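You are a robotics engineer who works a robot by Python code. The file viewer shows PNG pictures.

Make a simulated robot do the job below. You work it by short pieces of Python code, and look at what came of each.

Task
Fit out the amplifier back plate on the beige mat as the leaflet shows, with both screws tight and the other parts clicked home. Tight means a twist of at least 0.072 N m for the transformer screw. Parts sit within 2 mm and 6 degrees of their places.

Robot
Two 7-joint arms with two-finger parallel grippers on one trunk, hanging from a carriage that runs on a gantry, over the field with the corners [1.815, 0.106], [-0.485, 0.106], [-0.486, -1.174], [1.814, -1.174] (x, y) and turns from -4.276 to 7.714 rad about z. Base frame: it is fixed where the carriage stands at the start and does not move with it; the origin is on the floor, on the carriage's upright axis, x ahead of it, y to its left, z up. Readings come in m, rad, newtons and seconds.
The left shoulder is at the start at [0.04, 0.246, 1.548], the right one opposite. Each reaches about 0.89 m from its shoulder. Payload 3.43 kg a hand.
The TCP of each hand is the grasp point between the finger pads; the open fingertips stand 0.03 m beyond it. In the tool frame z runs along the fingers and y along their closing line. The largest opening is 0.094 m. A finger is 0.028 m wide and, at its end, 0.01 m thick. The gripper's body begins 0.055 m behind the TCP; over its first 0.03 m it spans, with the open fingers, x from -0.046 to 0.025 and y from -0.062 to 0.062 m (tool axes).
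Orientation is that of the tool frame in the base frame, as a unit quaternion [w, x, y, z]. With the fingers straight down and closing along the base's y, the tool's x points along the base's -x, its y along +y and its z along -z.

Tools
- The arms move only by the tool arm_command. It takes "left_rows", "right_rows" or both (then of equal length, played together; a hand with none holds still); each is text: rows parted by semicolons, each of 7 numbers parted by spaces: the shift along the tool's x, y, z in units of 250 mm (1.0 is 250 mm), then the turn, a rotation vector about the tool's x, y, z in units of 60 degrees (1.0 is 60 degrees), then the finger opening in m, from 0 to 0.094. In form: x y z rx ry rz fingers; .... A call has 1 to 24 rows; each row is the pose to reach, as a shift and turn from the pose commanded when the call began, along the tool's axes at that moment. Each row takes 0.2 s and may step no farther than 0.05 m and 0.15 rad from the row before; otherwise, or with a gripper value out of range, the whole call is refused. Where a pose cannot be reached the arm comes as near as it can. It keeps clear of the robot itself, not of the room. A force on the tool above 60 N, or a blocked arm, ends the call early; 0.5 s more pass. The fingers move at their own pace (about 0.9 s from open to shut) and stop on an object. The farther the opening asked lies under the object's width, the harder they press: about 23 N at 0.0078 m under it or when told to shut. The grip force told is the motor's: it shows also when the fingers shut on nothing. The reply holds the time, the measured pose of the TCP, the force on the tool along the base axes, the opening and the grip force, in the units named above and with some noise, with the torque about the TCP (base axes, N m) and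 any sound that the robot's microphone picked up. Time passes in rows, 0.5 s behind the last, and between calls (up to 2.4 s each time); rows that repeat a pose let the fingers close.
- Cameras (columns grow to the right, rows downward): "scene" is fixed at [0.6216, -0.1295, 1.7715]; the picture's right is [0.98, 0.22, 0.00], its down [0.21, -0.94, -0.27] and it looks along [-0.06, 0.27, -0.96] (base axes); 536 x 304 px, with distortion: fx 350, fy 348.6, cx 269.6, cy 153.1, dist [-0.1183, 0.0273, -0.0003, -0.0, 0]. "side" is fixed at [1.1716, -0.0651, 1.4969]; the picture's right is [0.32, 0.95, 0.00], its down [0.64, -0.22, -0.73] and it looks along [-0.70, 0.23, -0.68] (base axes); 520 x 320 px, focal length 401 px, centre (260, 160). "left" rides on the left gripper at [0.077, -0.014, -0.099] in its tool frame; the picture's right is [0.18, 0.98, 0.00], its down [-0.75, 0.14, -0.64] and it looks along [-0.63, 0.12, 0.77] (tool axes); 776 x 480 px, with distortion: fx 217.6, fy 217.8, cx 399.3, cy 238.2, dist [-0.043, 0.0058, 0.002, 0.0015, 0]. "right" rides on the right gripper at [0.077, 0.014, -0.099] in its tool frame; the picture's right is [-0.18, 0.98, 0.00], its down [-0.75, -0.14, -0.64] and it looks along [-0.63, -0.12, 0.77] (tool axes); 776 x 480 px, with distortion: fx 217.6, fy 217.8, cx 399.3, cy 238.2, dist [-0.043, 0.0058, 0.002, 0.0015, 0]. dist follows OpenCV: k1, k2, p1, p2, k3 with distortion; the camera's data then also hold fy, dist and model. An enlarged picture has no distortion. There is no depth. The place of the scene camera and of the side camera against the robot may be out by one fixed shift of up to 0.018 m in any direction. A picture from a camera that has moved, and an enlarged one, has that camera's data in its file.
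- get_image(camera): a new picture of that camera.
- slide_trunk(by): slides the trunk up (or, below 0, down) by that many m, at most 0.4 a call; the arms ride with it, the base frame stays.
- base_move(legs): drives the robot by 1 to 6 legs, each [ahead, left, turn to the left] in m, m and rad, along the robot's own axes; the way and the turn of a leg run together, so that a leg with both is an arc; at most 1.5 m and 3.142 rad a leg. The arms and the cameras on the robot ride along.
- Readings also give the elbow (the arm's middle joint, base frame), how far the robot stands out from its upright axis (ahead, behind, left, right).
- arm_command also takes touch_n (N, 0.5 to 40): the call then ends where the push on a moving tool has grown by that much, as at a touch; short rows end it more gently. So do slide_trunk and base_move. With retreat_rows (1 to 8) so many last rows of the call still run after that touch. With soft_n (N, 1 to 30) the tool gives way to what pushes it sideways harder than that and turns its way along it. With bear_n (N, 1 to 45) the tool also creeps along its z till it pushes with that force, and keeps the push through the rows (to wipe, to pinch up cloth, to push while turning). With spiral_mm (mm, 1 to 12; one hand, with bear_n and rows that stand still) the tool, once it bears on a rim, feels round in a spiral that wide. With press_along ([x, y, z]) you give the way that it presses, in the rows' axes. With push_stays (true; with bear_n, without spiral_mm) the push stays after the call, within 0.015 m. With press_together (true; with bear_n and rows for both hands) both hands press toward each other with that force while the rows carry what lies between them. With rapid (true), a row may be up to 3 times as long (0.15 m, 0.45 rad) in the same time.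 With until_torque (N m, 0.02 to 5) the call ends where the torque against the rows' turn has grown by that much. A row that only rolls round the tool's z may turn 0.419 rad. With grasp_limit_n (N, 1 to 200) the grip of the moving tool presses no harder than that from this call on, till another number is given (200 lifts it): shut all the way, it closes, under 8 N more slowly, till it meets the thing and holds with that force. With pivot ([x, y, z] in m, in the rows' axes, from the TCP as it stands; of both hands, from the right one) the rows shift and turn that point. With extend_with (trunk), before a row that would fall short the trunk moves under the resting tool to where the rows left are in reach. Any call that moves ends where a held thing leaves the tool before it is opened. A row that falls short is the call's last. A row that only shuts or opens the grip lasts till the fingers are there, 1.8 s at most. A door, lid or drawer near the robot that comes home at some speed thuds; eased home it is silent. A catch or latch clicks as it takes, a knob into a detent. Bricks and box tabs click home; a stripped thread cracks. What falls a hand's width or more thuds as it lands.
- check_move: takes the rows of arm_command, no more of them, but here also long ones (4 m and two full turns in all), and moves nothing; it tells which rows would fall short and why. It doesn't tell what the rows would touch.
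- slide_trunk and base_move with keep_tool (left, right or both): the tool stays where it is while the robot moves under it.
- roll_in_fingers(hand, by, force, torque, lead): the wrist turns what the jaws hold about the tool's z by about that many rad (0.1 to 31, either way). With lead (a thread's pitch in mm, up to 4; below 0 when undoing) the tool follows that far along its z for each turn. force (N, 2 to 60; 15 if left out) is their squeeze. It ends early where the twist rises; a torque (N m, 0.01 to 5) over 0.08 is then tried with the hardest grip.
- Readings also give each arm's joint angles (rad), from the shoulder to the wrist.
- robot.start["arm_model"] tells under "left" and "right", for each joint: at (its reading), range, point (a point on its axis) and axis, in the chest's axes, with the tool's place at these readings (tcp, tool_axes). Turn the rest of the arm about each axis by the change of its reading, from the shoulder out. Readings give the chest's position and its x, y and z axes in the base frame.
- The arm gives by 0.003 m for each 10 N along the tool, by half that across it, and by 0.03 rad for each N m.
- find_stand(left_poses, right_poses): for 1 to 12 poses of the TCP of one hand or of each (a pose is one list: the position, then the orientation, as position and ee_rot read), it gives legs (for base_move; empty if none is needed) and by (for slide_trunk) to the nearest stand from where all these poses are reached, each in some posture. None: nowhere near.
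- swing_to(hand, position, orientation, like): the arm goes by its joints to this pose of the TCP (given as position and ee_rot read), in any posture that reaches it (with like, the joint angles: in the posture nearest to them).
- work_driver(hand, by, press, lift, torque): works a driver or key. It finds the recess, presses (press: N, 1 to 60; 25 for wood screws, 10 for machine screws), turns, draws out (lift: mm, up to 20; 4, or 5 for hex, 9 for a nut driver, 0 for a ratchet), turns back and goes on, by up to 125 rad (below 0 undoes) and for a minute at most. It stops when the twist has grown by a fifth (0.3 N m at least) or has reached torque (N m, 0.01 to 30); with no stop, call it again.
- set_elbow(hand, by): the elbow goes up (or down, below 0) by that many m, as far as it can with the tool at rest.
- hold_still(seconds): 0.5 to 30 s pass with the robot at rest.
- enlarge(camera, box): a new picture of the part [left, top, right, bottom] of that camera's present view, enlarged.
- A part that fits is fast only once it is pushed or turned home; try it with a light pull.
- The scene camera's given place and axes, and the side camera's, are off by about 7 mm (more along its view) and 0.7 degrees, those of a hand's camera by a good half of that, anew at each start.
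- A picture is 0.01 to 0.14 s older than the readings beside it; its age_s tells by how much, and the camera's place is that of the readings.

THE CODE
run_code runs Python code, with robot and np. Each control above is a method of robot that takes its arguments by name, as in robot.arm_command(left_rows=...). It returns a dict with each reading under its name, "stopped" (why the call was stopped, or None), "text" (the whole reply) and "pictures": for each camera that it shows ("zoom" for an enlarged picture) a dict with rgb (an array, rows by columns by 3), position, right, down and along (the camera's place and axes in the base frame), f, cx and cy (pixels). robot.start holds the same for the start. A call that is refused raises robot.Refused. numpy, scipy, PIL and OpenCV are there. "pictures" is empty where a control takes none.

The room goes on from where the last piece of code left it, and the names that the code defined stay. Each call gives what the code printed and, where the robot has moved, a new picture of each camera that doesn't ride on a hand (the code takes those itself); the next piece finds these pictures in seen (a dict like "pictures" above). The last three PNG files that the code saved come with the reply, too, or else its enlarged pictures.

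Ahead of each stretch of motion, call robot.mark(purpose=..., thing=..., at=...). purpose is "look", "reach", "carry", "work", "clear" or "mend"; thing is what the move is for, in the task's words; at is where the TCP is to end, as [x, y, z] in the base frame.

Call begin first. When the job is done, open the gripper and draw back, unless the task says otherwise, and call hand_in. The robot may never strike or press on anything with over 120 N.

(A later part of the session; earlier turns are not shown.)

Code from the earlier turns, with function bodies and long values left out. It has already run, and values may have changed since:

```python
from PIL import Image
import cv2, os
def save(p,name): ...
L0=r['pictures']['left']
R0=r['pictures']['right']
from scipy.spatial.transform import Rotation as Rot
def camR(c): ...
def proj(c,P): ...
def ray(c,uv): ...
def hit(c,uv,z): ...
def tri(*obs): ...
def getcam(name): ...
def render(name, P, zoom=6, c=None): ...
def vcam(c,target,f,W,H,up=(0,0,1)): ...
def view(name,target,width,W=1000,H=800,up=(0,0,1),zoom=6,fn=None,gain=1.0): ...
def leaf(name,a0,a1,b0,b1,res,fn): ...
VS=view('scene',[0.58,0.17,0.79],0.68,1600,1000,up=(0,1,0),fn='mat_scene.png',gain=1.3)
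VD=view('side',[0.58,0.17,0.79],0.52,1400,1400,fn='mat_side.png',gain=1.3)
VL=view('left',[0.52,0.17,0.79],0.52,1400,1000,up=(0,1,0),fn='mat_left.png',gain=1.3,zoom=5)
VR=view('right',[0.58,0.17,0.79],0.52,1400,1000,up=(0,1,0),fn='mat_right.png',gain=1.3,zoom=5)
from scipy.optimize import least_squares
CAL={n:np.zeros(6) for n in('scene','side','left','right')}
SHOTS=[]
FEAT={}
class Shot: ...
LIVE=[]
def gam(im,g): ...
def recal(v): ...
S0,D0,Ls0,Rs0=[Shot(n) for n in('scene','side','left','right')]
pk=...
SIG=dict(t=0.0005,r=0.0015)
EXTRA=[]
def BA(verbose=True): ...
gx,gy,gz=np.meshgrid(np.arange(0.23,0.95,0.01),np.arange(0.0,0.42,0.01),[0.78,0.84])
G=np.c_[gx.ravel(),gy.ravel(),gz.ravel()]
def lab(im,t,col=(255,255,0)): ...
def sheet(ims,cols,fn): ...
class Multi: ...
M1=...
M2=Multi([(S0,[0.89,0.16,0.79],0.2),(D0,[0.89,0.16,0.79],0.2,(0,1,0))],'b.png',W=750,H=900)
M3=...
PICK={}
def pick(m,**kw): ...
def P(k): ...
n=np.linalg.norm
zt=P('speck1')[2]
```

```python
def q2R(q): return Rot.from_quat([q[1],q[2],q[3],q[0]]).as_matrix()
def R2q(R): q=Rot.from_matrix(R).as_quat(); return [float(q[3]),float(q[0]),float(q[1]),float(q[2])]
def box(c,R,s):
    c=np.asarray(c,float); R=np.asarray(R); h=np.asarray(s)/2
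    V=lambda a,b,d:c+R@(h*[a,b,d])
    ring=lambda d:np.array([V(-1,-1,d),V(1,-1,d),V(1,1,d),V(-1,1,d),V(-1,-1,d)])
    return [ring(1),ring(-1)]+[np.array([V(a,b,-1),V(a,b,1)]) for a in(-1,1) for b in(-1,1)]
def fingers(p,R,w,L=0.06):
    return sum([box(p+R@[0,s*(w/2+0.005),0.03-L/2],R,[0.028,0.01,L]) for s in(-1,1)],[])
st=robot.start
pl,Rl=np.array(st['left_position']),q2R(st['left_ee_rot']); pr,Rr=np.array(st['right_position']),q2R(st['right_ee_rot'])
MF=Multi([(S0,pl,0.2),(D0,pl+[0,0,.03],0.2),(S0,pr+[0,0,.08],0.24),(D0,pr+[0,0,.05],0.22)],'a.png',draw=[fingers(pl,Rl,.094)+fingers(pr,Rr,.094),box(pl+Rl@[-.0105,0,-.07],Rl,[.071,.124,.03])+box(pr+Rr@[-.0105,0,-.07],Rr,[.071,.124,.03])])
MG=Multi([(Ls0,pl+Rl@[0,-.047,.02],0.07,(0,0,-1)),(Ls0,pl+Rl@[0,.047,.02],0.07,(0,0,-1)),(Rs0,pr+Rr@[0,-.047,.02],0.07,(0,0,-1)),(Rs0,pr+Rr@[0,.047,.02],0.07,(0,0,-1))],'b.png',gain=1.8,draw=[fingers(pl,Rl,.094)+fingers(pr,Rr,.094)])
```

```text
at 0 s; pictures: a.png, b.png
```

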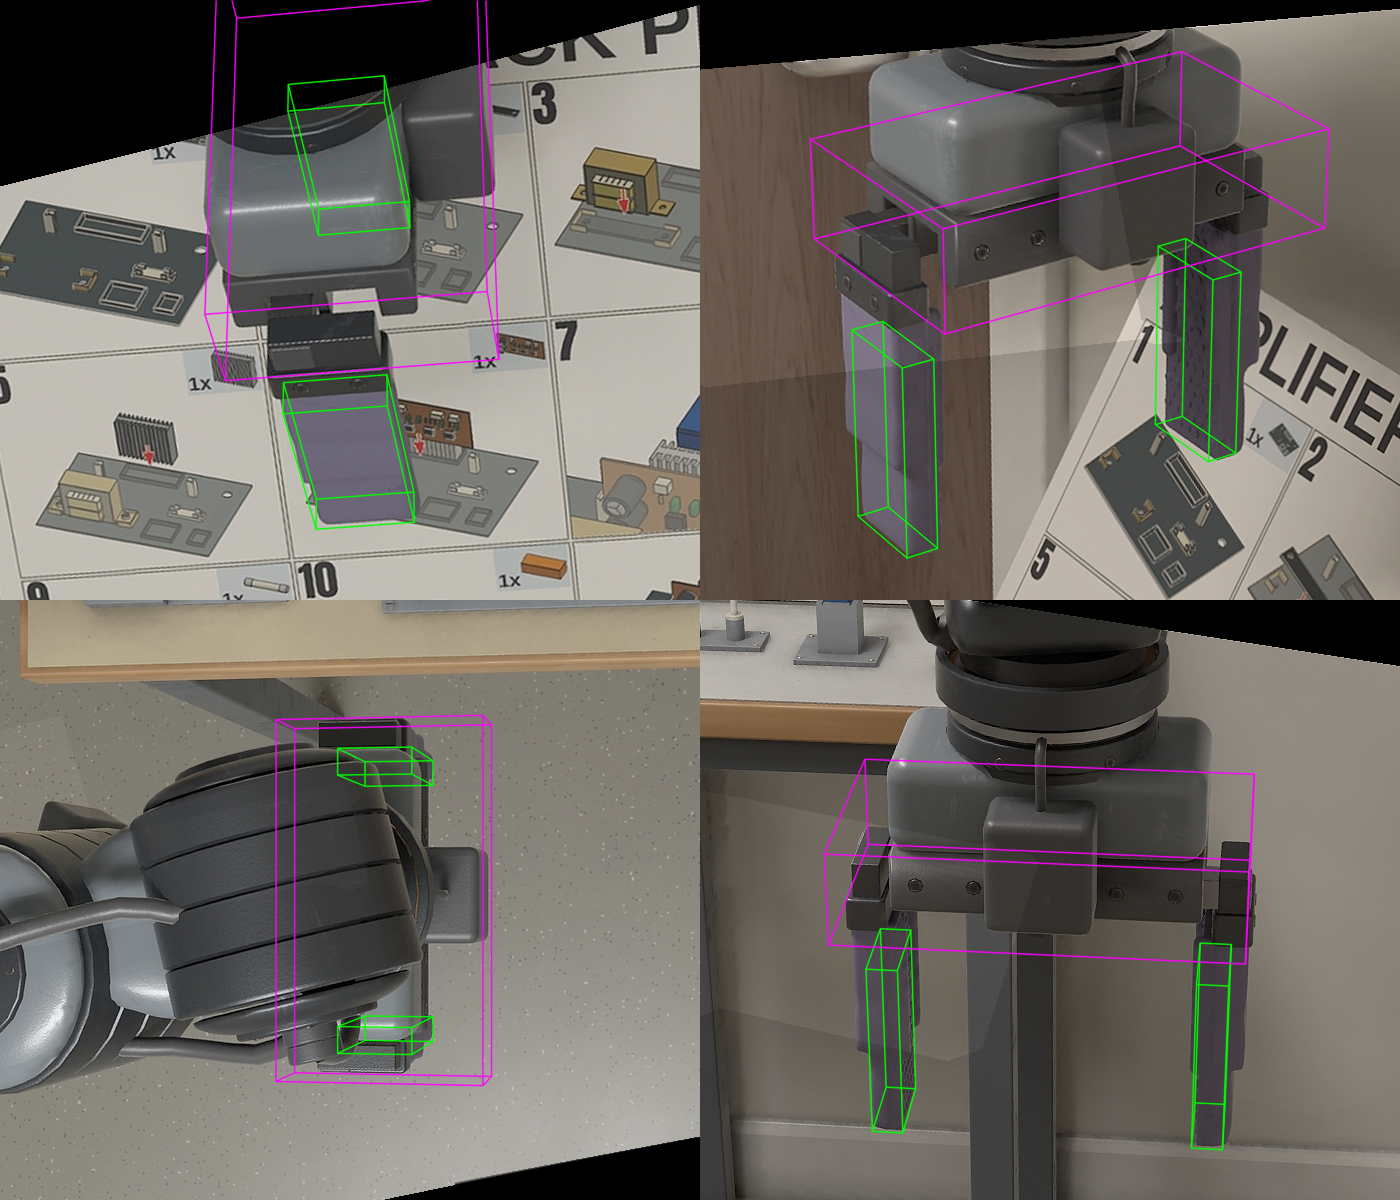

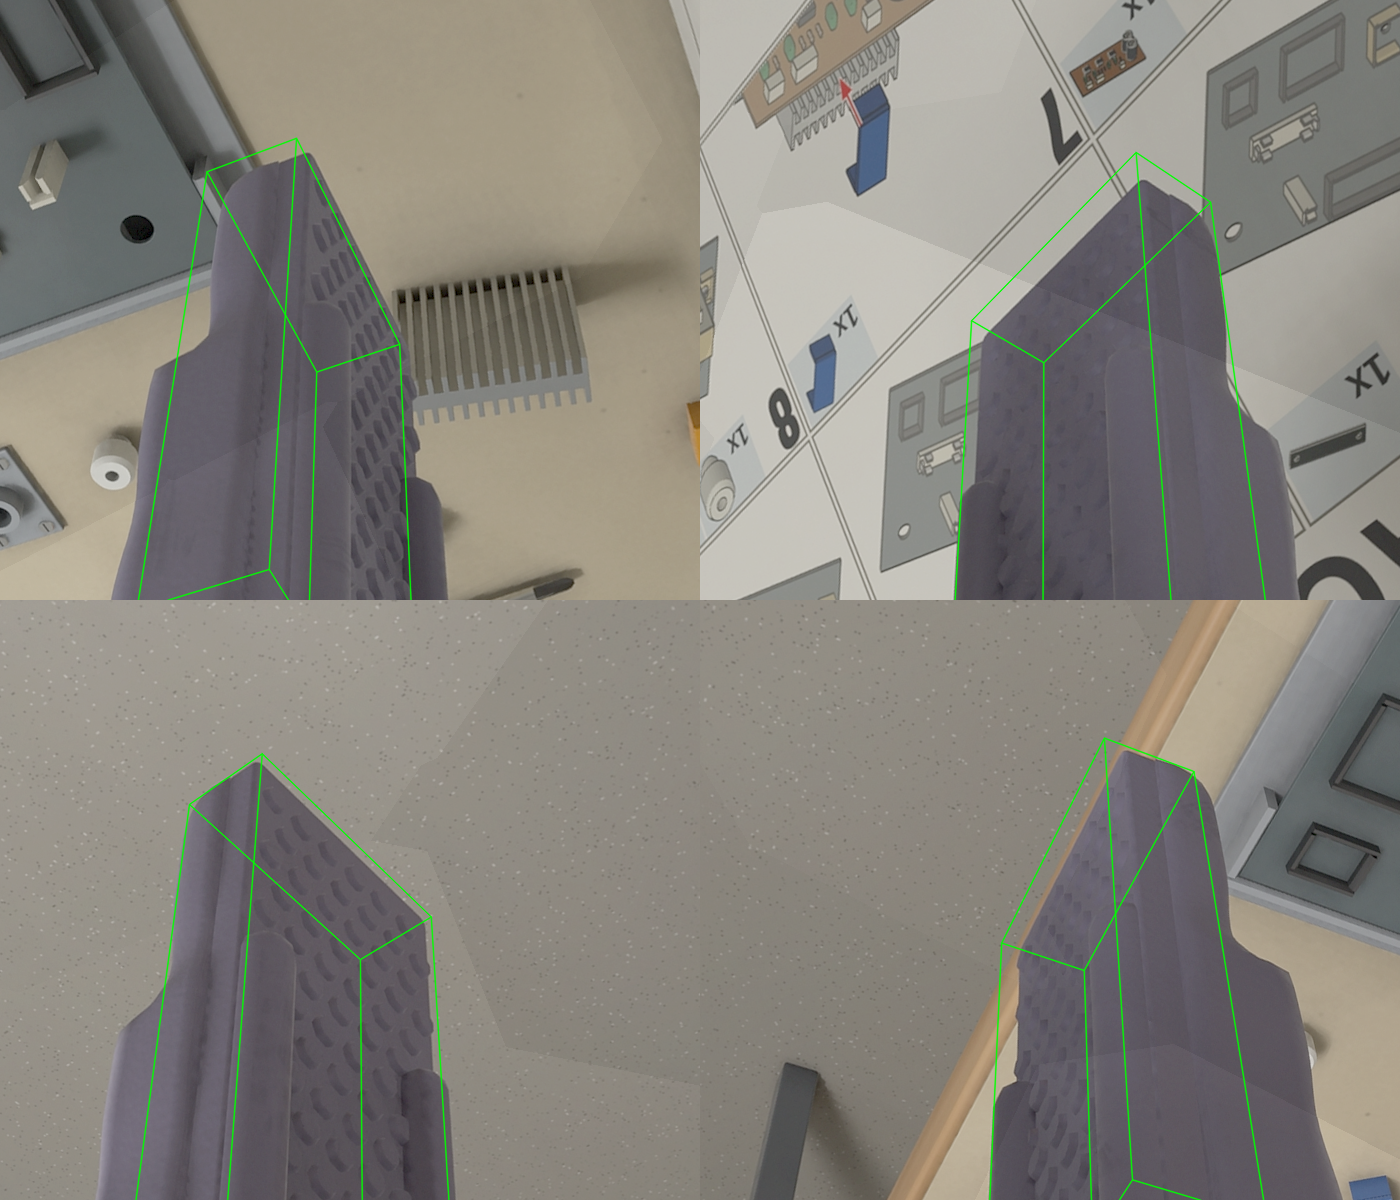

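```python
AM=robot.start['arm_model']
def fk(hand,q,chest,Rc):
    m=AM[hand]; R=np.eye(3); t=np.zeros(3); pts=[]
    for a0,p,ax,a in zip(m['at'],m['point'],m['axis'],q):
        p=np.array(p); pts.append(R@p+t); Rj=Rot.from_rotvec(np.array(ax)/np.linalg.norm(ax)*(a-a0)).as_matrix(); t=t+R@(p-Rj@p); R=R@Rj
    return chest+Rc@(R@np.array(m['tcp'])+t), Rc@R@np.array(m['tool_axes']).T, [chest+Rc@p for p in pts]
def Rz(d): return Rot.from_euler('z',d,degrees=True).as_matrix()
def Rx(d): return Rot.from_euler('x',d,degrees=True).as_matrix()
def Ry(d): return Rot.from_euler('y',d,degrees=True).as_matrix()
def down(psi): return Rz(psi)@np.diag([-1.,1,-1])
def ik(hand,p,R,chest,Rc,q0):
    lo,hi=np.array(AM[hand]['range']).T; q0=np.clip(q0,lo+1e-3,hi-1e-3)
    def f(q):
        pp,RR,_=fk(hand,q,chest,Rc); return np.r_[(pp-p)*10,Rot.from_matrix(RR@R.T).as_rotvec()*2,0.01*(q-q0),0.02*((2*q-lo-hi)/(hi-lo))**4]
    s=least_squares(f,q0,bounds=(lo,hi)); return s.x,np.linalg.norm(s.fun[:6])
q0={h:np.array(AM[h]['at']) for h in AM}
Rh_up=np.array([[0,0,1],[1,0,0],[0,1,0.]]).T; Rh_dn=np.array([[0,0,-1],[-1,0,0],[0,1,0.]]).T
print(np.linalg.det(Rh_up),np.linalg.det(Rh_dn))
for zc in(1.30,1.36,1.42):
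    ch=np.array([0.58,-0.30,zc]); print('zc',zc)
    for nm,h,p,R in[('strip','left',[.39,.16,.81],down(6)),('strip2','left',[.535,.1,.83],down(0)),('tr','left',[.276,.26,.84],down(21)),('tr2','left',[.535,.1,.86],down(90)),('scr','left',[.58,.1,.84],down(179)),('bd','left',[.39,.32,.82],down(-5)),('drv_up','right',[.874,.07,.797],Rh_up),('drv_dn','right',[.874,.07,.797],Rh_dn),('drive','right',[.497,.1,1.0],down(90)),('drive_hi','right',[.573,.1,1.06],down(90)),('cover','right',[.83,.34,.82],down(85))]:
        q,e=ik(h,np.array(p),R,ch,Rz(90),q0[h]); print('  ',nm,np.round(q,2),round(e,3))
print(R0['position']-pr, L0['position']-pl)
print(camR(R0)@Rr, camR(L0)@Rl)
MG=Multi([(s,p+R@[x,y,.03],0.02,(0,0,-1)) for s,p,R in((Ls0,pl,Rl),(Rs0,pr,Rr)) for y in(-.047,.047) for x in(.014,-.014)],'b.png',W=350,H=350,cols=4,gain=1.8)
```

```text
1.0 1.0
zc 1.3
   strip [ 0.12 -0.1   0.06  1.63 -0.58 -1.77 -0.94] 0.0
   strip2 [ 0.03 -0.11 -0.37  1.73 -0.39 -1.82 -0.82] 0.0
   tr [ 0.46  0.01  0.3   1.25 -0.76 -1.75 -0.73] 0.0
   tr2 [ 0.07 -0.04 -0.51  1.81 -0.   -1.89  0.51] 0.0
   scr [ 0.18 -0.02 -0.76  1.67  0.44 -1.84  1.87] 0.0
   bd [ 0.74  0.04 -0.08  0.77 -0.85 -1.46 -0.78] 0.0
   drv_up [ 1.05 -0.23  2.57  1.62  0.89 -2.01 -0.36] 0.367
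   drv_dn [-0.53  0.36 -0.32  1.61  0.52  0.46  0.39] 0.0
   drive [ 0.27 -0.24 -0.71  1.8   0.   -2.01  0.74] 0.367
   drive_hi [ 0.19 -0.13 -0.6   2.1  -0.   -2.01  0.61] 0.753
   cover [ 0.7   0.02  0.01  0.82 -0.11 -1.52  0.18] 0.0
zc 1.36
   strip [ 0.16  0.    0.01  1.41 -0.88 -1.57 -0.6 ] 0.0
   strip2 [ 0.07 -0.08 -0.33  1.54 -0.71 -1.66 -0.52] 0.0
   tr [ 0.48  0.13  0.15  1.04 -0.85 -1.51 -0.55] 0.0
   tr2 [ 0.05 -0.04 -0.49  1.67 -0.06 -1.73  0.55] 0.0
   scr [ 0.15 -0.06 -0.75  1.5   0.63 -1.67  1.68] 0.0
   bd [ 0.76  0.03 -0.2   0.56 -0.56 -1.26 -1.  ] 0.0
   drv_up [ 0.83 -0.12  2.57  1.23  1.06 -2.01 -0.62] 0.221
   drv_dn [-0.43  0.26 -0.29  1.34  0.46  0.62  0.4 ] 0.0
   drive [ 0.27 -0.24 -0.71  1.68  0.   -2.01  0.74] 0.064
   drive_hi [ 0.17 -0.12 -0.6   2.    0.   -2.01  0.61] 0.461
   cover [ 0.8   0.02 -0.01  0.48 -0.08 -1.27  0.16] 0.0
zc 1.42
   strip [ 0.23  0.14 -0.21  1.2  -0.8  -1.32 -0.51] 0.0
   strip2 [ 0.17  0.02 -0.48  1.33 -0.78 -1.43 -0.33] 0.0
   tr [ 0.51  0.19 -0.03  0.83 -0.67 -1.28 -0.62] 0.0
   tr2 [ 0.05 -0.03 -0.49  1.5  -0.11 -1.56  0.6 ] 0.0
   scr [ 0.11 -0.15 -0.64  1.3   0.6  -1.47  1.61] 0.0
   bd [ 0.86 -0.07 -0.07  0.19 -0.01 -1.02 -1.55] 0.077
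   drv_up [ 0.55  0.02  2.57  0.69  1.46 -2.01 -1.1 ] 0.197
   drv_dn [-0.3   0.14 -0.18  1.01  0.32  0.84  0.32] 0.0
   drive [ 0.27 -0.18 -0.81  1.56  0.25 -1.89  0.58] 0.0
   drive_hi [ 0.17 -0.11 -0.6   1.87  0.   -2.01  0.61] 0.16
   cover [ 0.87  0.01  0.    0.18 -0.   -0.99  0.08] 0.191
[-0.0764  0.0157  0.0984] [-0.0771 -0.0139  0.0974]
[[-0.1851  0.9827  0.0013]
 [-0.7538 -0.1411 -0.6417]
 [-0.6304 -0.1197  0.7669]] [[ 0.1849  0.9828 -0.0024]
 [-0.7545  0.1404 -0.6411]
 [-0.6297  0.1202  0.7675]]
at 0 s; pictures: b.png
```

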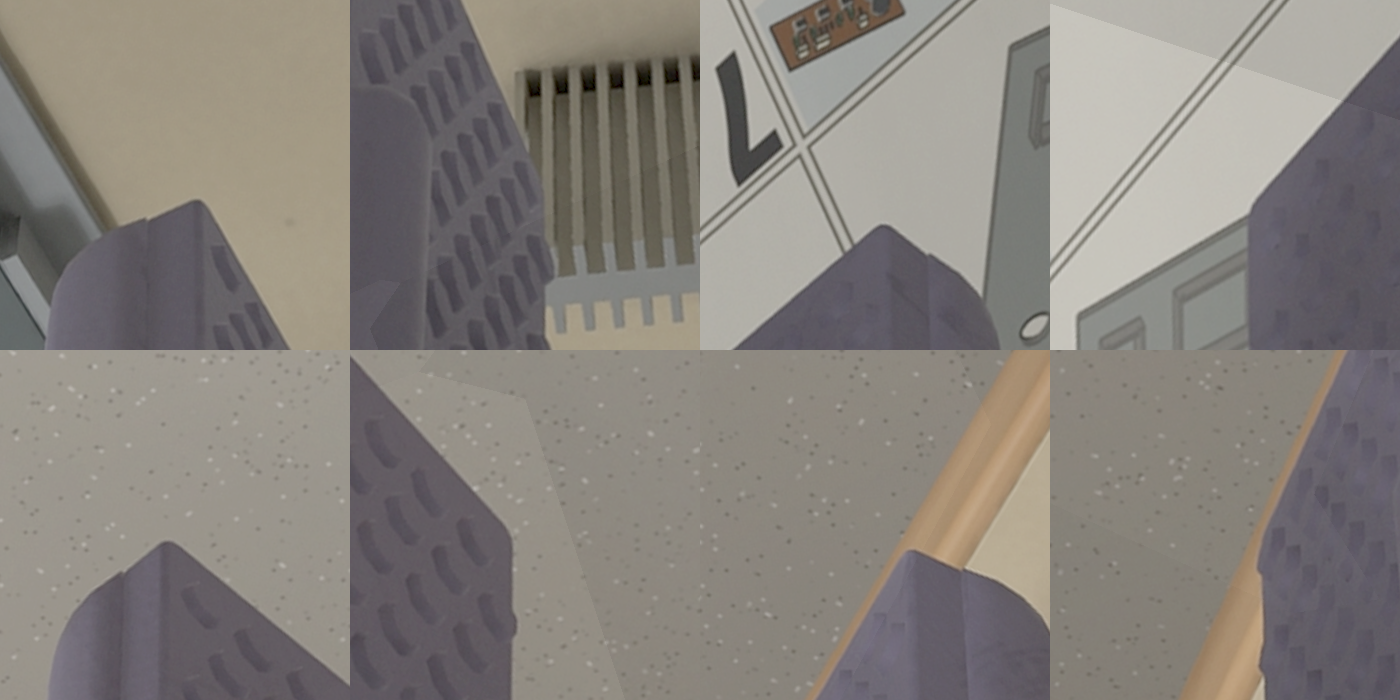

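```python
LOG=[]
def after(r,show=True):
    global LAST
    for s in LIVE: s.live=False
    LIVE.clear(); LAST=r; LOG.append({k:v for k,v in r.items() if k!='pictures'})
    if show: print(r['text'])
    return r
robot.mark(purpose='reach',thing='black strip',at=[0.225,0.23,1.095])
r=after(robot.base_move(legs=[[0.22,-0.691,np.pi/2]]))
L1,R1=Shot('left'),Shot('right')
for s in(L1,R1): s.cover(G,5); print(len(s.tiles),s.p0,s.R0)
save(L1.c,'a.png'); save(R1.c,'b.png')
```

```text
time: 4.4
left_position: [0.2199, 0.2221, 1.0951]
left_ee_rot: [0.0, 0.724, -0.689, 0.0]
left_wrist_force: [0.6, -0.4, 0.1]
left_wrist_torque: [0.0, 0.01, -0.01]
left_grip_width: 0.0942
left_grip_force: 0.0
left_joint angles: [0.363, 0.04, 0.323, 1.412, -0.377, -1.784, 0.052]
left_elbow: [0.3226, -0.1178, 1.2435]
right_position: [0.6977, 0.232, 1.1158]
right_ee_rot: [0.0, 0.724, -0.69, 0.0]
right_wrist_force: [0.6, 0.2, -1.3]
right_wrist_torque: [0.02, 0.01, -0.01]
right_grip_width: 0.0942
right_grip_force: 0.0
right_joint angles: [0.323, -0.08, -0.244, 1.511, 0.012, -1.845, 0.246]
right_elbow: [0.8048, -0.1103, 1.2366]
trunk travel left (down, up): [-0.781, 0.0]
robot x, y, heading: [0.6016, -0.2944, 1.622]
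stands out: [0.579, 0.094, 0.418, 0.308]
chest position: [0.6007, -0.2945, 1.548]
chest axes: [[-0.0481, 0.9988, 0.0001], [-0.9988, -0.0481, 0.0001], [0.0001, -0.0001, 1.0]]
cut short: leg 1
16 [0.2375 0.1448 1.1926] [[-0.973  -0.2307 -0.0004]
 [-0.1771  0.7462  0.6418]
 [-0.1477  0.6245 -0.7669]]
12 [0.6865 0.1542 1.214 ] [[-0.9906  0.1365 -0.0005]
 [ 0.1043  0.7592  0.6424]
 [ 0.0881  0.6363 -0.7664]]
at 4 s; pictures: scene, side, a.png, b.png
```

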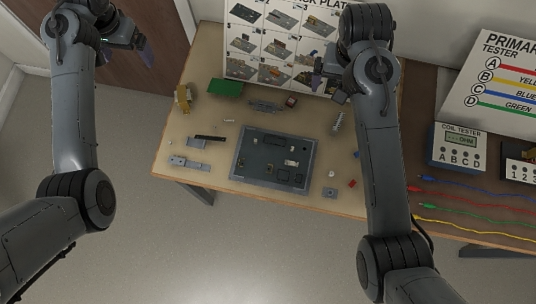

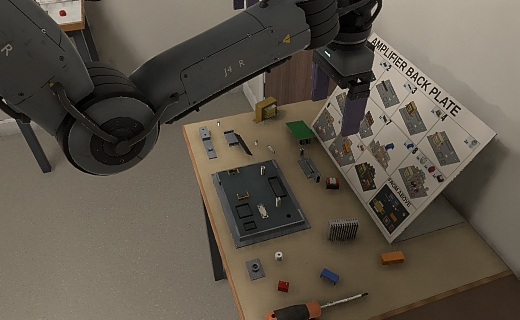

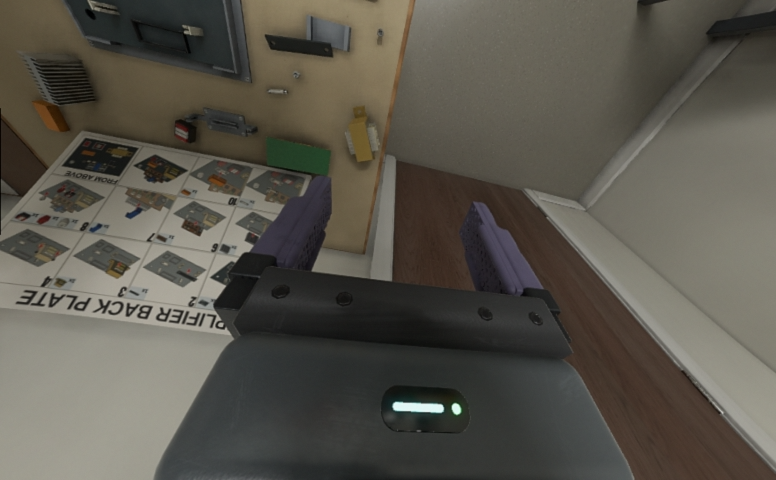

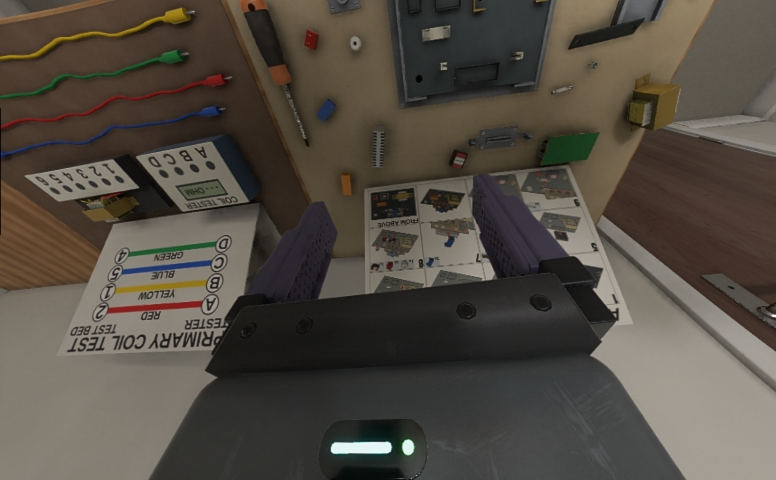

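```python
FP={k:dict(ex=np.array([1.,0,0]),ey=np.array([0,1.,0]),size=0.016 if k=='hG' else 0.009,ref=S0) for k in FEAT}
# leaflet features
lc=P('leafc'); 
pa=tri((S0.cam(),(357,103)),(D0.cam(),(390,243)))[0]; pb=tri((S0.cam(),(388,8)),(D0.cam(),(497,134)))[0]; print(lc,pa,pb)
eu=pb-pa; eu[0]=0; eu/=n(eu); print(eu)
for i,(a,b) in enumerate([(0.02,0.08),(0.065,0.03),(0.12,0.08),(0.16,0.035),(0.27,0.06),(0.345,0.02),(0.39,0.025),(0.35,0.085),(0.215,0.17),(0.33,0.17),(0.10,0.17),(0.39,0.165)]):
    k='lf%d'%i; FEAT[k]=lc+a*np.array([1.,0,0])+b*eu; FP[k]=dict(ex=np.array([1.,0,0]),ey=eu,size=0.02,ref=S0); S0.addobs_dir(k,FEAT[k]-S0.pose()[1])
def gray(im,s=1.0):
    g=cv2.cvtColor(im,cv2.COLOR_RGB2GRAY).astype(np.float32); return cv2.GaussianBlur(g,(0,0),s)
def refpoint(k):
    f=FP[k]; s=f['ref']; R,p=s.pose(); d=R.T@s.obs[k]; nn=np.cross(f['ex'],f['ey']); return p+d*((FEAT[k]-p)@nn)/(d@nn)
def match(s,keys=None,search=0.004,thr=0.75,fn=None,zoom=None):
    ims=[]; res=0.0001; out=[]
    for k in keys or list(FP):
        f=FP[k]
        if s is f['ref'] or not s.inview(FEAT[k][None],6)[0][0]: continue
        D=n(FEAT[k]-s.pose()[1]); zz=zoom or (6 if s.name in('scene','side') else float(np.clip(D/0.06,3,5)))
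        T=f['ref'].ortho(refpoint(k),f['size'],f['size'],res,f['ex'],f['ey']); I=s.ortho(FEAT[k],f['size']+2*search,f['size']+2*search,res,f['ex'],f['ey'],zz)
        C=cv2.matchTemplate(gray(I,2),gray(T,1.5),cv2.TM_CCOEFF_NORMED); j,i=np.unravel_index(C.argmax(),C.shape); sc=C[j,i]
        good=sc>thr and 0<j<C.shape[0]-1 and 0<i<C.shape[1]-1 and gray(I)[j:j+T.shape[0],i:i+T.shape[1]].std()>0.3*gray(T).std()
        if good:
            di=0.5*(C[j,i-1]-C[j,i+1])/(C[j,i-1]-2*sc+C[j,i+1]); dj=0.5*(C[j-1,i]-C[j+1,i])/(C[j-1,i]-2*sc+C[j+1,i])
            a=(i+di-(C.shape[1]-1)/2)*res; b=-(j+dj-(C.shape[0]-1)/2)*res
            s.addobs_dir(k,FEAT[k]+a*f['ex']+b*f['ey']-s.pose()[1]); out.append('%s(%.1f,%.1f)'%(k,a*1e3,b*1e3))
        I=np.ascontiguousarray(gam(I,1.4))
        if good: cv2.drawMarker(I,(int(i+T.shape[1]//2),int(j+T.shape[0]//2)),(255,0,0),cv2.MARKER_CROSS,7,1)
        ims.append(lab(cv2.resize(I,(170,170)),'%s %.2f'%(k,sc)))
    print(s.name,' '.join(out))
    if fn: sheet(ims,8,fn)
    return ims
ims=[]
for s in(D0,Ls0,Rs0): ims+=match(s)
sheet(ims,9,'a.png'); ims=[]
for s in(L1,R1): ims+=match(s,search=0.007)
sheet(ims,9,'b.png')
```

```text
[0.3707 0.3598 0.7852] [0.7917 0.3596 0.7884] [0.7911 0.5113 1.0449]
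[0.     0.509  0.8607]
side j_fr(-0.4,-0.2) hL(0.1,-0.4) hR(-0.1,-0.1) g_bl(0.4,-0.1) g_br(0.4,-0.2) g_fl(0.2,-0.3) g_fr(-0.1,-0.6) b_l(-0.4,0.4) b_r(-0.6,0.4) lf0(-0.9,1.0) lf1(-0.4,0.8) lf2(-0.9,0.7) lf3(-0.6,0.7) lf4(-0.9,0.6) lf5(-0.5,0.5) lf6(-0.6,0.4) lf7(-1.1,0.6) lf8(-3.3,0.8) lf10(-1.9,1.1) lf11(-2.0,-0.1)
left j_bl(0.2,0.1) hL(0.3,-0.5) hR(0.0,-0.2) s_br(0.2,-0.1) s_fl(-0.1,0.0) s_fr(0.2,-0.0) lf1(0.0,-0.1) lf2(0.6,-0.6) lf3(0.5,-0.5) lf4(1.3,-0.8) lf5(1.4,-0.8) lf6(1.6,-0.8) lf7(2.0,-0.8) lf8(1.8,-0.5) lf9(3.1,-0.9) lf10(0.5,-0.9)
right j_bl(0.1,0.3) j_fl(-0.4,-0.1) hL(0.3,-0.6) hR(0.2,-0.2) s_br(0.2,0.5) s_fl(-0.0,0.4) s_fr(0.1,0.3) lf3(0.2,0.9) lf4(0.6,1.3) lf5(0.8,1.1) lf6(0.9,1.2) lf7(1.0,1.7) lf11(1.9,0.9)
left j_bl(-0.5,0.1) s_bl(-0.3,0.2) s_br(0.1,0.0) s_fl(-0.2,0.2) s_fr(-0.2,-0.0) lf1(0.1,0.5) lf2(1.0,0.5) lf3(0.7,0.4) lf4(1.9,0.4) lf5(2.0,0.2) lf6(2.3,0.2) lf7(2.8,0.6) lf8(2.6,1.1) lf9(3.9,0.9) lf10(1.5,1.2) lf11(5.8,0.1)
right j_bl(-1.4,-0.3) j_br(-1.3,-0.4) s_bl(-1.8,-0.0) s_br(-1.5,-0.2) s_fl(-1.7,-0.1) s_fr(-1.4,-0.3) lf0(-3.1,0.7) lf1(-2.4,0.4) lf4(-1.4,0.2) lf5(-0.9,-0.0) lf6(-0.7,-0.1) lf7(-0.8,0.2) lf8(-1.7,1.0) lf9(-0.6,0.6) lf11(1.2,-0.3)
at 4 s; pictures: a.png, b.png
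```

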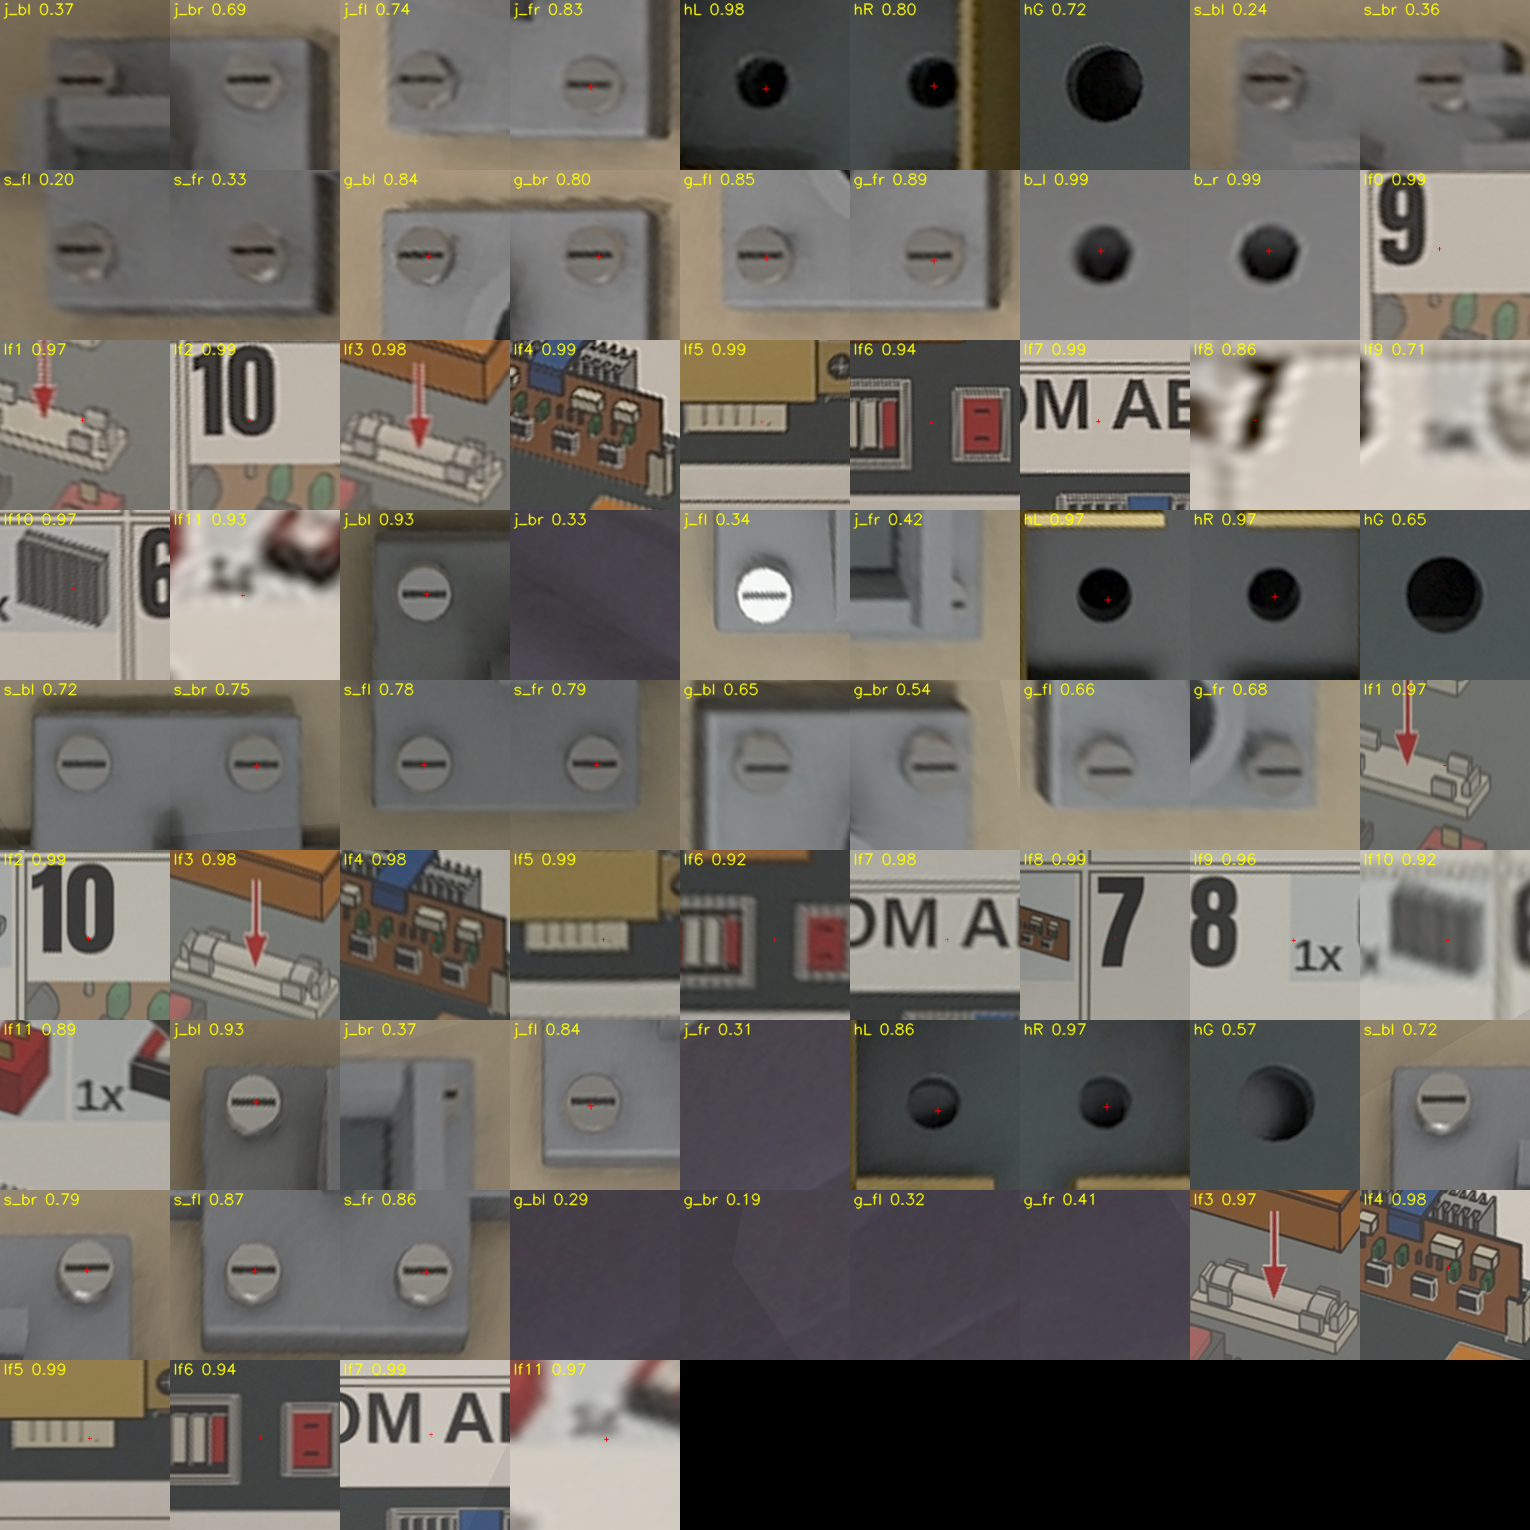

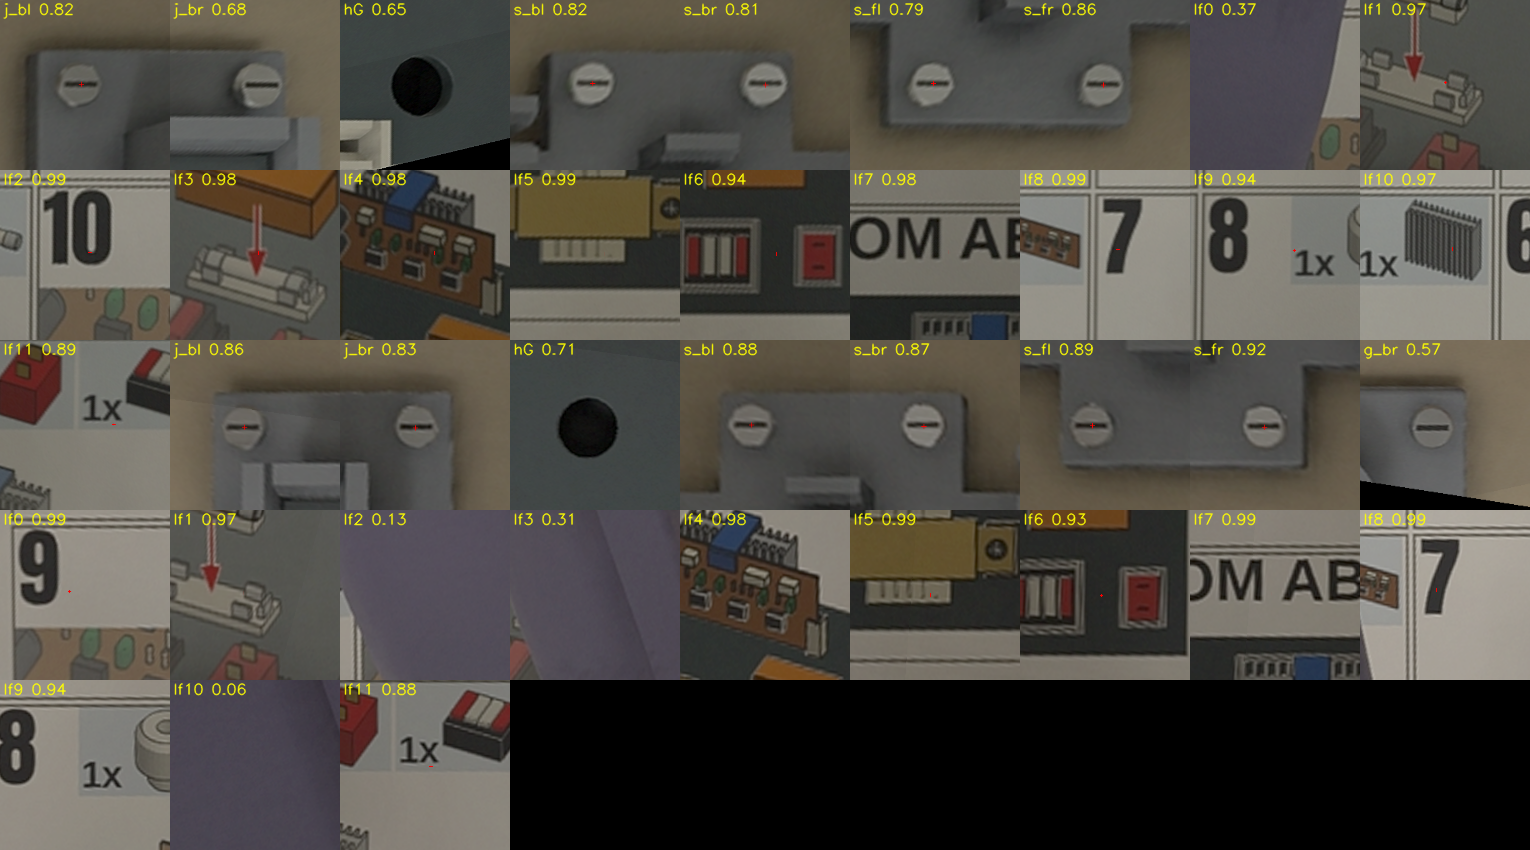

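```python
for k in FP: FP[k]['kind']='leaf' if k.startswith('lf') else 'hole' if k[0] in 'hb' else 'screw'
RAD=dict(hL=0.0026,hR=0.0026,hG=0.0052,b_l=0.0029,b_r=0.0029)
def peak(C):
    j,i=np.unravel_index(C.argmax(),C.shape); sc=C[j,i]
    if not(0<j<C.shape[0]-1 and 0<i<C.shape[1]-1): return 0,0,-1
    di=0.5*(C[j,i-1]-C[j,i+1])/(C[j,i-1]-2*sc+C[j,i+1]-1e-9); dj=0.5*(C[j-1,i]-C[j+1,i])/(C[j-1,i]-2*sc+C[j+1,i]-1e-9)
    return i+di-(C.shape[1]-1)/2, j+dj-(C.shape[0]-1)/2, float(sc)
def circ(I,rp,sign=1,dr=(-2,-1,0,1,2),blur=1.5):
    g=np.log(gray(I,blur)+12); gx=cv2.Sobel(g,cv2.CV_32F,1,0)/8; gy=cv2.Sobel(g,cv2.CV_32F,0,1)/8; m=np.hypot(gx,gy)+0.03; gx/=m; gy/=m
    N=int(rp+max(dr)+3); xx,yy=np.meshgrid(np.arange(-N,N+1),np.arange(-N,N+1)); rr=np.hypot(xx,yy)+1e-9; best=(0,0,-1,0)
    for d in dr:
        w=np.exp(-(rr-rp-d)**2/2); w/=w.sum()
        C=sign*(cv2.matchTemplate(gx,(w*xx/rr).astype(np.float32),cv2.TM_CCORR)+cv2.matchTemplate(gy,(w*yy/rr).astype(np.float32),cv2.TM_CCORR)); p=peak(C)
        if p[2]>best[2]: best=p+(rp+d,)
    return best
xx,yy=np.meshgrid(np.arange(-26,27),np.arange(-14,15)); SLOT=cv2.GaussianBlur(1-((abs(xx)<=21)&(abs(yy)<=3)).astype(np.float32),(0,0),2)
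def match(s,keys=None,search=0.003,fn=None,quiet=False):
    ims=[]; res=0.0001; out=[]
    for k in keys or list(FP):
        f=FP[k]
        if (f['kind']=='leaf' and s is f['ref']) or not s.inview(FEAT[k][None],6)[0][0]: continue
        D=n(FEAT[k]-s.pose()[1]); zz=6 if s.name in('scene','side') else float(np.clip(D/0.06,3,5))
        I=s.ortho(FEAT[k],f['size']+2*search,f['size']+2*search,res,f['ex'],f['ey'],zz)
        if not any(s.score(t,FEAT[k][None])[0][0]<0.98 for t in s.tiles): s.obs.pop(k,None); continue
        if f['kind']=='leaf':
            T=f['ref'].ortho(refpoint(k),f['size'],f['size'],res,f['ex'],f['ey']); a,b,sc=peak(cv2.matchTemplate(gray(I,2),gray(T,1.5),cv2.TM_CCOEFF_NORMED)); good=sc>0.9
        elif f['kind']=='screw': a,b,sc=peak(cv2.matchTemplate(gray(I,1),SLOT,cv2.TM_CCOEFF_NORMED)); good=sc>0.78
        else: a,b,sc,_=circ(I,RAD[k]/res); good=sc>0.45
        good=good and max(abs(a),abs(b))*res<search and gray(I).std()>4
        if good: s.addobs_dir(k,FEAT[k]+a*res*f['ex']-b*res*f['ey']-s.pose()[1]); out.append('%s(%.1f,%.1f)'%(k,a/10,-b/10))
        else: s.obs.pop(k,None)
        I=np.ascontiguousarray(gam(I,1.4))
        if good: cv2.drawMarker(I,(int(round(a+I.shape[1]//2)),int(round(b+I.shape[0]//2))),(255,0,0),cv2.MARKER_CROSS,15,2)
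        ims.append(lab(cv2.resize(I,(110,110)),'%s %.2f'%(k,sc)))
    if not quiet: print(s.name,' '.join(out))
    if fn: sheet(ims,12,fn)
    return ims
for k in('lf8','lf9','lf10','lf11'):
    FP[k]['ref']=L1
    if k not in L1.obs: L1.addobs_dir(k,FEAT[k]-L1.pose()[1])
# nominal mounts
MT={'left':np.array([0.0773,-0.0145,-0.0987]),'right':np.array([0.0773,0.0145,-0.0987])}
def mountR(sg):
    a=np.array([-0.6308,0.1199*sg,0.7666]); a/=n(a); r=np.array([0.1849*sg,0.9828,-0.0015*sg]); r-=a*(r@a); r/=n(r); return np.array([r,np.cross(a,r),a])
MR={'left':mountR(1),'right':mountR(-1)}
for s,h,rr in((Ls0,'left',st),(Rs0,'right',st),(L1,'left',r),(R1,'right',r)):
    R=q2R(rr[h+'_ee_rot']); print(h,R.T@(s.p0-rr[h+'_position']),(s.R0@R).ravel())
BA(False)
ims=[]
for s in SHOTS: ims+=match(s,quiet=True)
sheet(ims,14,'a.png'); BA()
```

```text
left [ 0.0769 -0.0139 -0.0976] [ 0.1849  0.9828 -0.0023 -0.7545  0.1404 -0.6411 -0.6297  0.1203  0.7675]
right [ 0.0764  0.0157 -0.0984] [-0.1851  0.9827  0.0013 -0.7538 -0.1411 -0.6417 -0.6304 -0.1197  0.7669]
left [ 0.0781 -0.0138 -0.0975] [ 0.1822  0.9833  0.0004 -0.754   0.14   -0.6418 -0.6311  0.1166  0.7669]
right [ 0.0772  0.0149 -0.0982] [-0.184   0.9829  0.0005 -0.7534 -0.1407 -0.6424 -0.6314 -0.1186  0.7664]
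scene [-4.6 -2.4 -9.4  3.3  1.7 11.3] +- [2.6 2.2 3.1 2.3 2.9 5.3]
side [ 4.2  2.5 -1.7  8.5  5.4 -3. ] +- [1.7 2.7 2.5 2.8 3.6 6.1]
left [ 0.5  1.8 -1.1 -0.9  1.1 -3.4] +- [1.6 2.3 2.6 1.7 1.7 2. ]
right [-4.2 -0.8  2.3 -1.  -0.4  3.2] +- [2.  2.4 2.6 2.  1.8 2.1]
0 scene 28 rms 0.06 max 0.15 lf9 [0. 0. 0. 0. 0. 0.]
1 side 26 rms 0.04 max 0.08 hG [0. 0. 0. 0. 0. 0.]
2 left 23 rms 0.04 max 0.10 hG [ 0.1  0.5 -0.3 -0.1  0.   0. ]
3 right 14 rms 0.04 max 0.08 hR [-0.3 -0.6  0.  -0.  -0.  -0.1]
4 left 18 rms 0.05 max 0.08 lf6 [-0.1 -0.4  0.2  0.  -0.  -0.1]
5 right 17 rms 0.04 max 0.09 lf0 [-0.1  0.6  0.2 -0.   0.   0.1]
hL [0.4963 0.0999 0.7953] +- [0.73 0.67 4.33] hR [0.5726 0.0998 0.7953] hG [0.6611 0.1799 0.7955]
at 4 s; pictures: a.png
```

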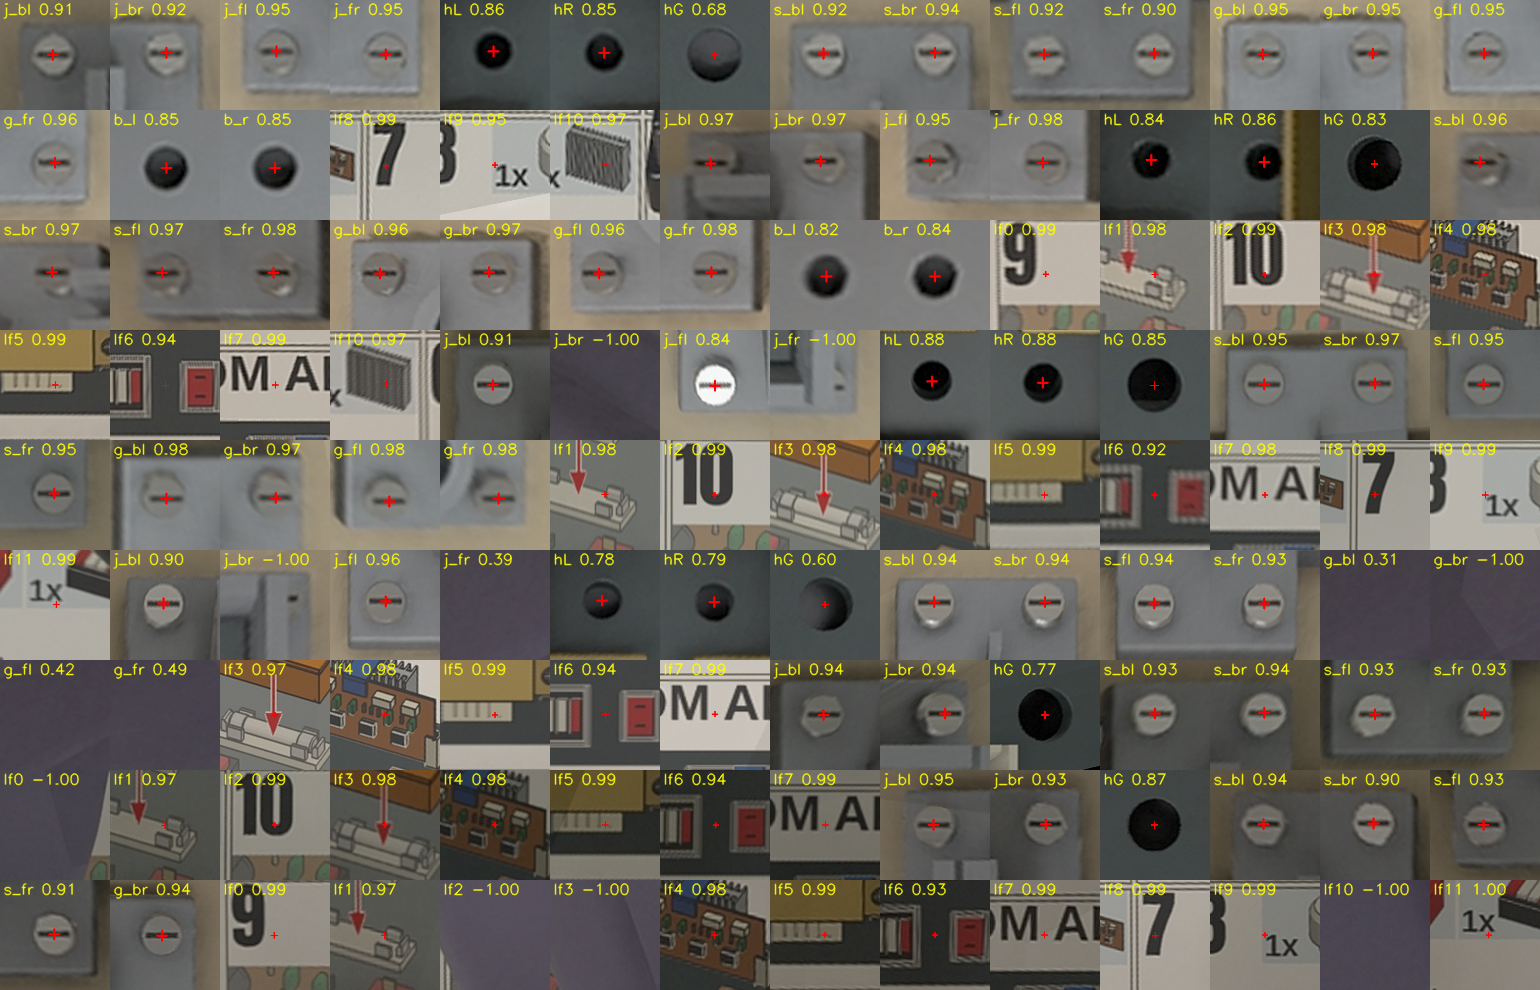

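```python
def mountR(sg):
    a=np.array([-0.631,0.1184*sg,0.7666]); a/=n(a); r=np.array([0.1844*sg,0.9828,0]); r-=a*(r@a); r/=n(r); return np.array([r,np.cross(a,r),a])
MR={'left':mountR(1),'right':mountR(-1)}
def tool(s,corr=False):
    R=s.R0.T@MR[s.name]; return s.p0-R@MT[s.name],R
FC=[]
for uv,(x,y) in zip([(203,196),(546,192),(883,221),(1250,205),(167,538),(512,531),(908,547),(1262,530)],[(1,-1),(-1,-1),(1,1),(-1,1)]*2):
    c,u=MG.ob(uv); s=c['shot']; FC.append((s.name,s.pose()[0]@ray(c,u)[0],np.array([0.014*x,0.0472*y,0.03])))
def fres(cal,dd=None,F=None,fi=None):
    out=[]
    for h,o,p in FC:
        x=cal[h]; q=Rot.from_rotvec(x[:3]).apply(MR[h]@(p-MT[h])-x[3:]); out.append((q-o*n(q))/0.0003)
    return np.concatenate(out)
def level(cal,dd,F,fi):
    z=lambda ks:F[[fi[k] for k in ks],2]
    a=z(['j_bl','j_br','j_fl','j_fr']); b=z(['s_bl','s_br','s_fl','s_fr','g_bl','g_br','g_fl','g_fr'])
    return np.r_[a-a.mean(),b-b.mean()]/0.0002
EXTRA[:]=[fres,level]; SIG.update(t=0.0003,r=0.0007)
BA(); print(np.round(fres(CAL).reshape(-1,3)*0.3,2))
for k in FEAT: print(k,FEAT[k],end='; ')
print(tool(L1)[0],tool(R1)[0])
M4=Multi([(L1,[0.385,0.15,0.785],0.12,(0,1,0)),(R1,[0.385,0.15,0.785],0.12,(0,1,0))],'a.png')
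sc1=tri((recal(VS),(340,464)),(recal(VD),(570,342)))[0]; sc2=tri((recal(VS),(54,642)),(recal(VD),(319,222)))[0]; print(sc1,sc2)
M5=Multi([(s,c-[0,0,.005],0.03,(0,1,0) if s in(S0,L1) else (0,0,1)) for c in(sc1,sc2) for s in(S0,D0,L1,R1)],'b.png',W=380,H=380,cols=4)
```

```text
scene [-4.3 -0.9 -6.5  4.7  1.5 15.4] +- [2.3 1.8 1.1 1.8 2.4 0.9]
side [ 4.   5.2 -0.1 11.3  6.8  0.6] +- [1.1 1.5 1.2 1.4 1.2 1. ]
left [ 0.1  0.1  1.  -1.  -0.8 -1.6] +- [1.  1.  1.  0.2 0.2 0.4]
right [-6.  -3.1  4.8 -0.2 -0.8  6.3] +- [1.2 1.1 0.9 0.2 0.2 0.4]
0 scene 28 rms 0.06 max 0.14 lf9 [0. 0. 0. 0. 0. 0.]
1 side 26 rms 0.05 max 0.09 hG [0. 0. 0. 0. 0. 0.]
2 left 23 rms 0.05 max 0.10 hG [-0.1  0.3  0.  -0.  -0.  -0. ]
3 right 14 rms 0.07 max 0.12 lf6 [-0.3 -0.5  0.3  0.  -0.2 -0.2]
4 left 18 rms 0.07 max 0.18 lf6 [-0.  -0.3  0.2 -0.1 -0.   0. ]
5 right 17 rms 0.04 max 0.06 j_br [-0.   0.6  0.  -0.2 -0.   0. ]
hL [0.4963 0.1002 0.7936] +- [0.32 0.31 0.7 ] hR [0.5724 0.1004 0.7936] hG [0.6605 0.1806 0.7937]
[[ 0.19 -0.46 -0.07]
 [ 0.17  0.15  0.07]
 [ 0.06 -0.3  -0.07]
 [-0.32  0.66  0.1 ]
 [ 0.2  -0.61 -0.04]
 [ 0.34  0.31  0.1 ]
 [-0.27 -0.37 -0.02]
 [-0.1   0.84  0.13]]
j_bl [0.469  0.2155 0.783 ]; j_br [0.6915 0.2157 0.783 ]; j_fl [0.4693 0.0532 0.7829]; j_fr [0.6917 0.0535 0.7829]; hL [0.4963 0.1002 0.7936]; hR [0.5724 0.1004 0.7936]; hG [0.6605 0.1806 0.7937]; s_bl [0.491  0.3046 0.7821]; s_br [0.5491 0.3047 0.7821]; s_fl [0.491  0.2786 0.782 ]; s_fr [0.5492 0.2787 0.782 ]; g_bl [0.7387 0.0817 0.782 ]; g_br [0.7729 0.0817 0.782 ]; g_fl [0.7388 0.0616 0.782 ]; g_fr [0.7729 0.0617 0.782 ]; b_l [0.2951 0.0679 0.7915]; b_r [0.3211 0.0679 0.7915]; lf0 [0.3901 0.3993 0.8533]; lf1 [0.4349 0.3743 0.8097]; lf2 [0.49   0.3993 0.8531]; lf3 [0.5299 0.3769 0.814 ]; lf4 [0.6397 0.3895 0.8358]; lf5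 [0.7147 0.3696 0.801 ]; lf6 [0.7596 0.3722 0.8053]; lf7 [0.7196 0.4022 0.8576]; lf8 [0.585  0.4445 0.9313]; lf9 [0.6997 0.4446 0.9312]; lf10 [0.4701 0.4445 0.9313]; lf11 [0.7608 0.4417 0.9262]; [0.2194 0.2213 1.0939] [0.6973 0.2321 1.1153]
[0.3898 0.1933 0.7919] [0.2737 0.1175 0.7926]
at 4 s; pictures: a.png, b.png
```

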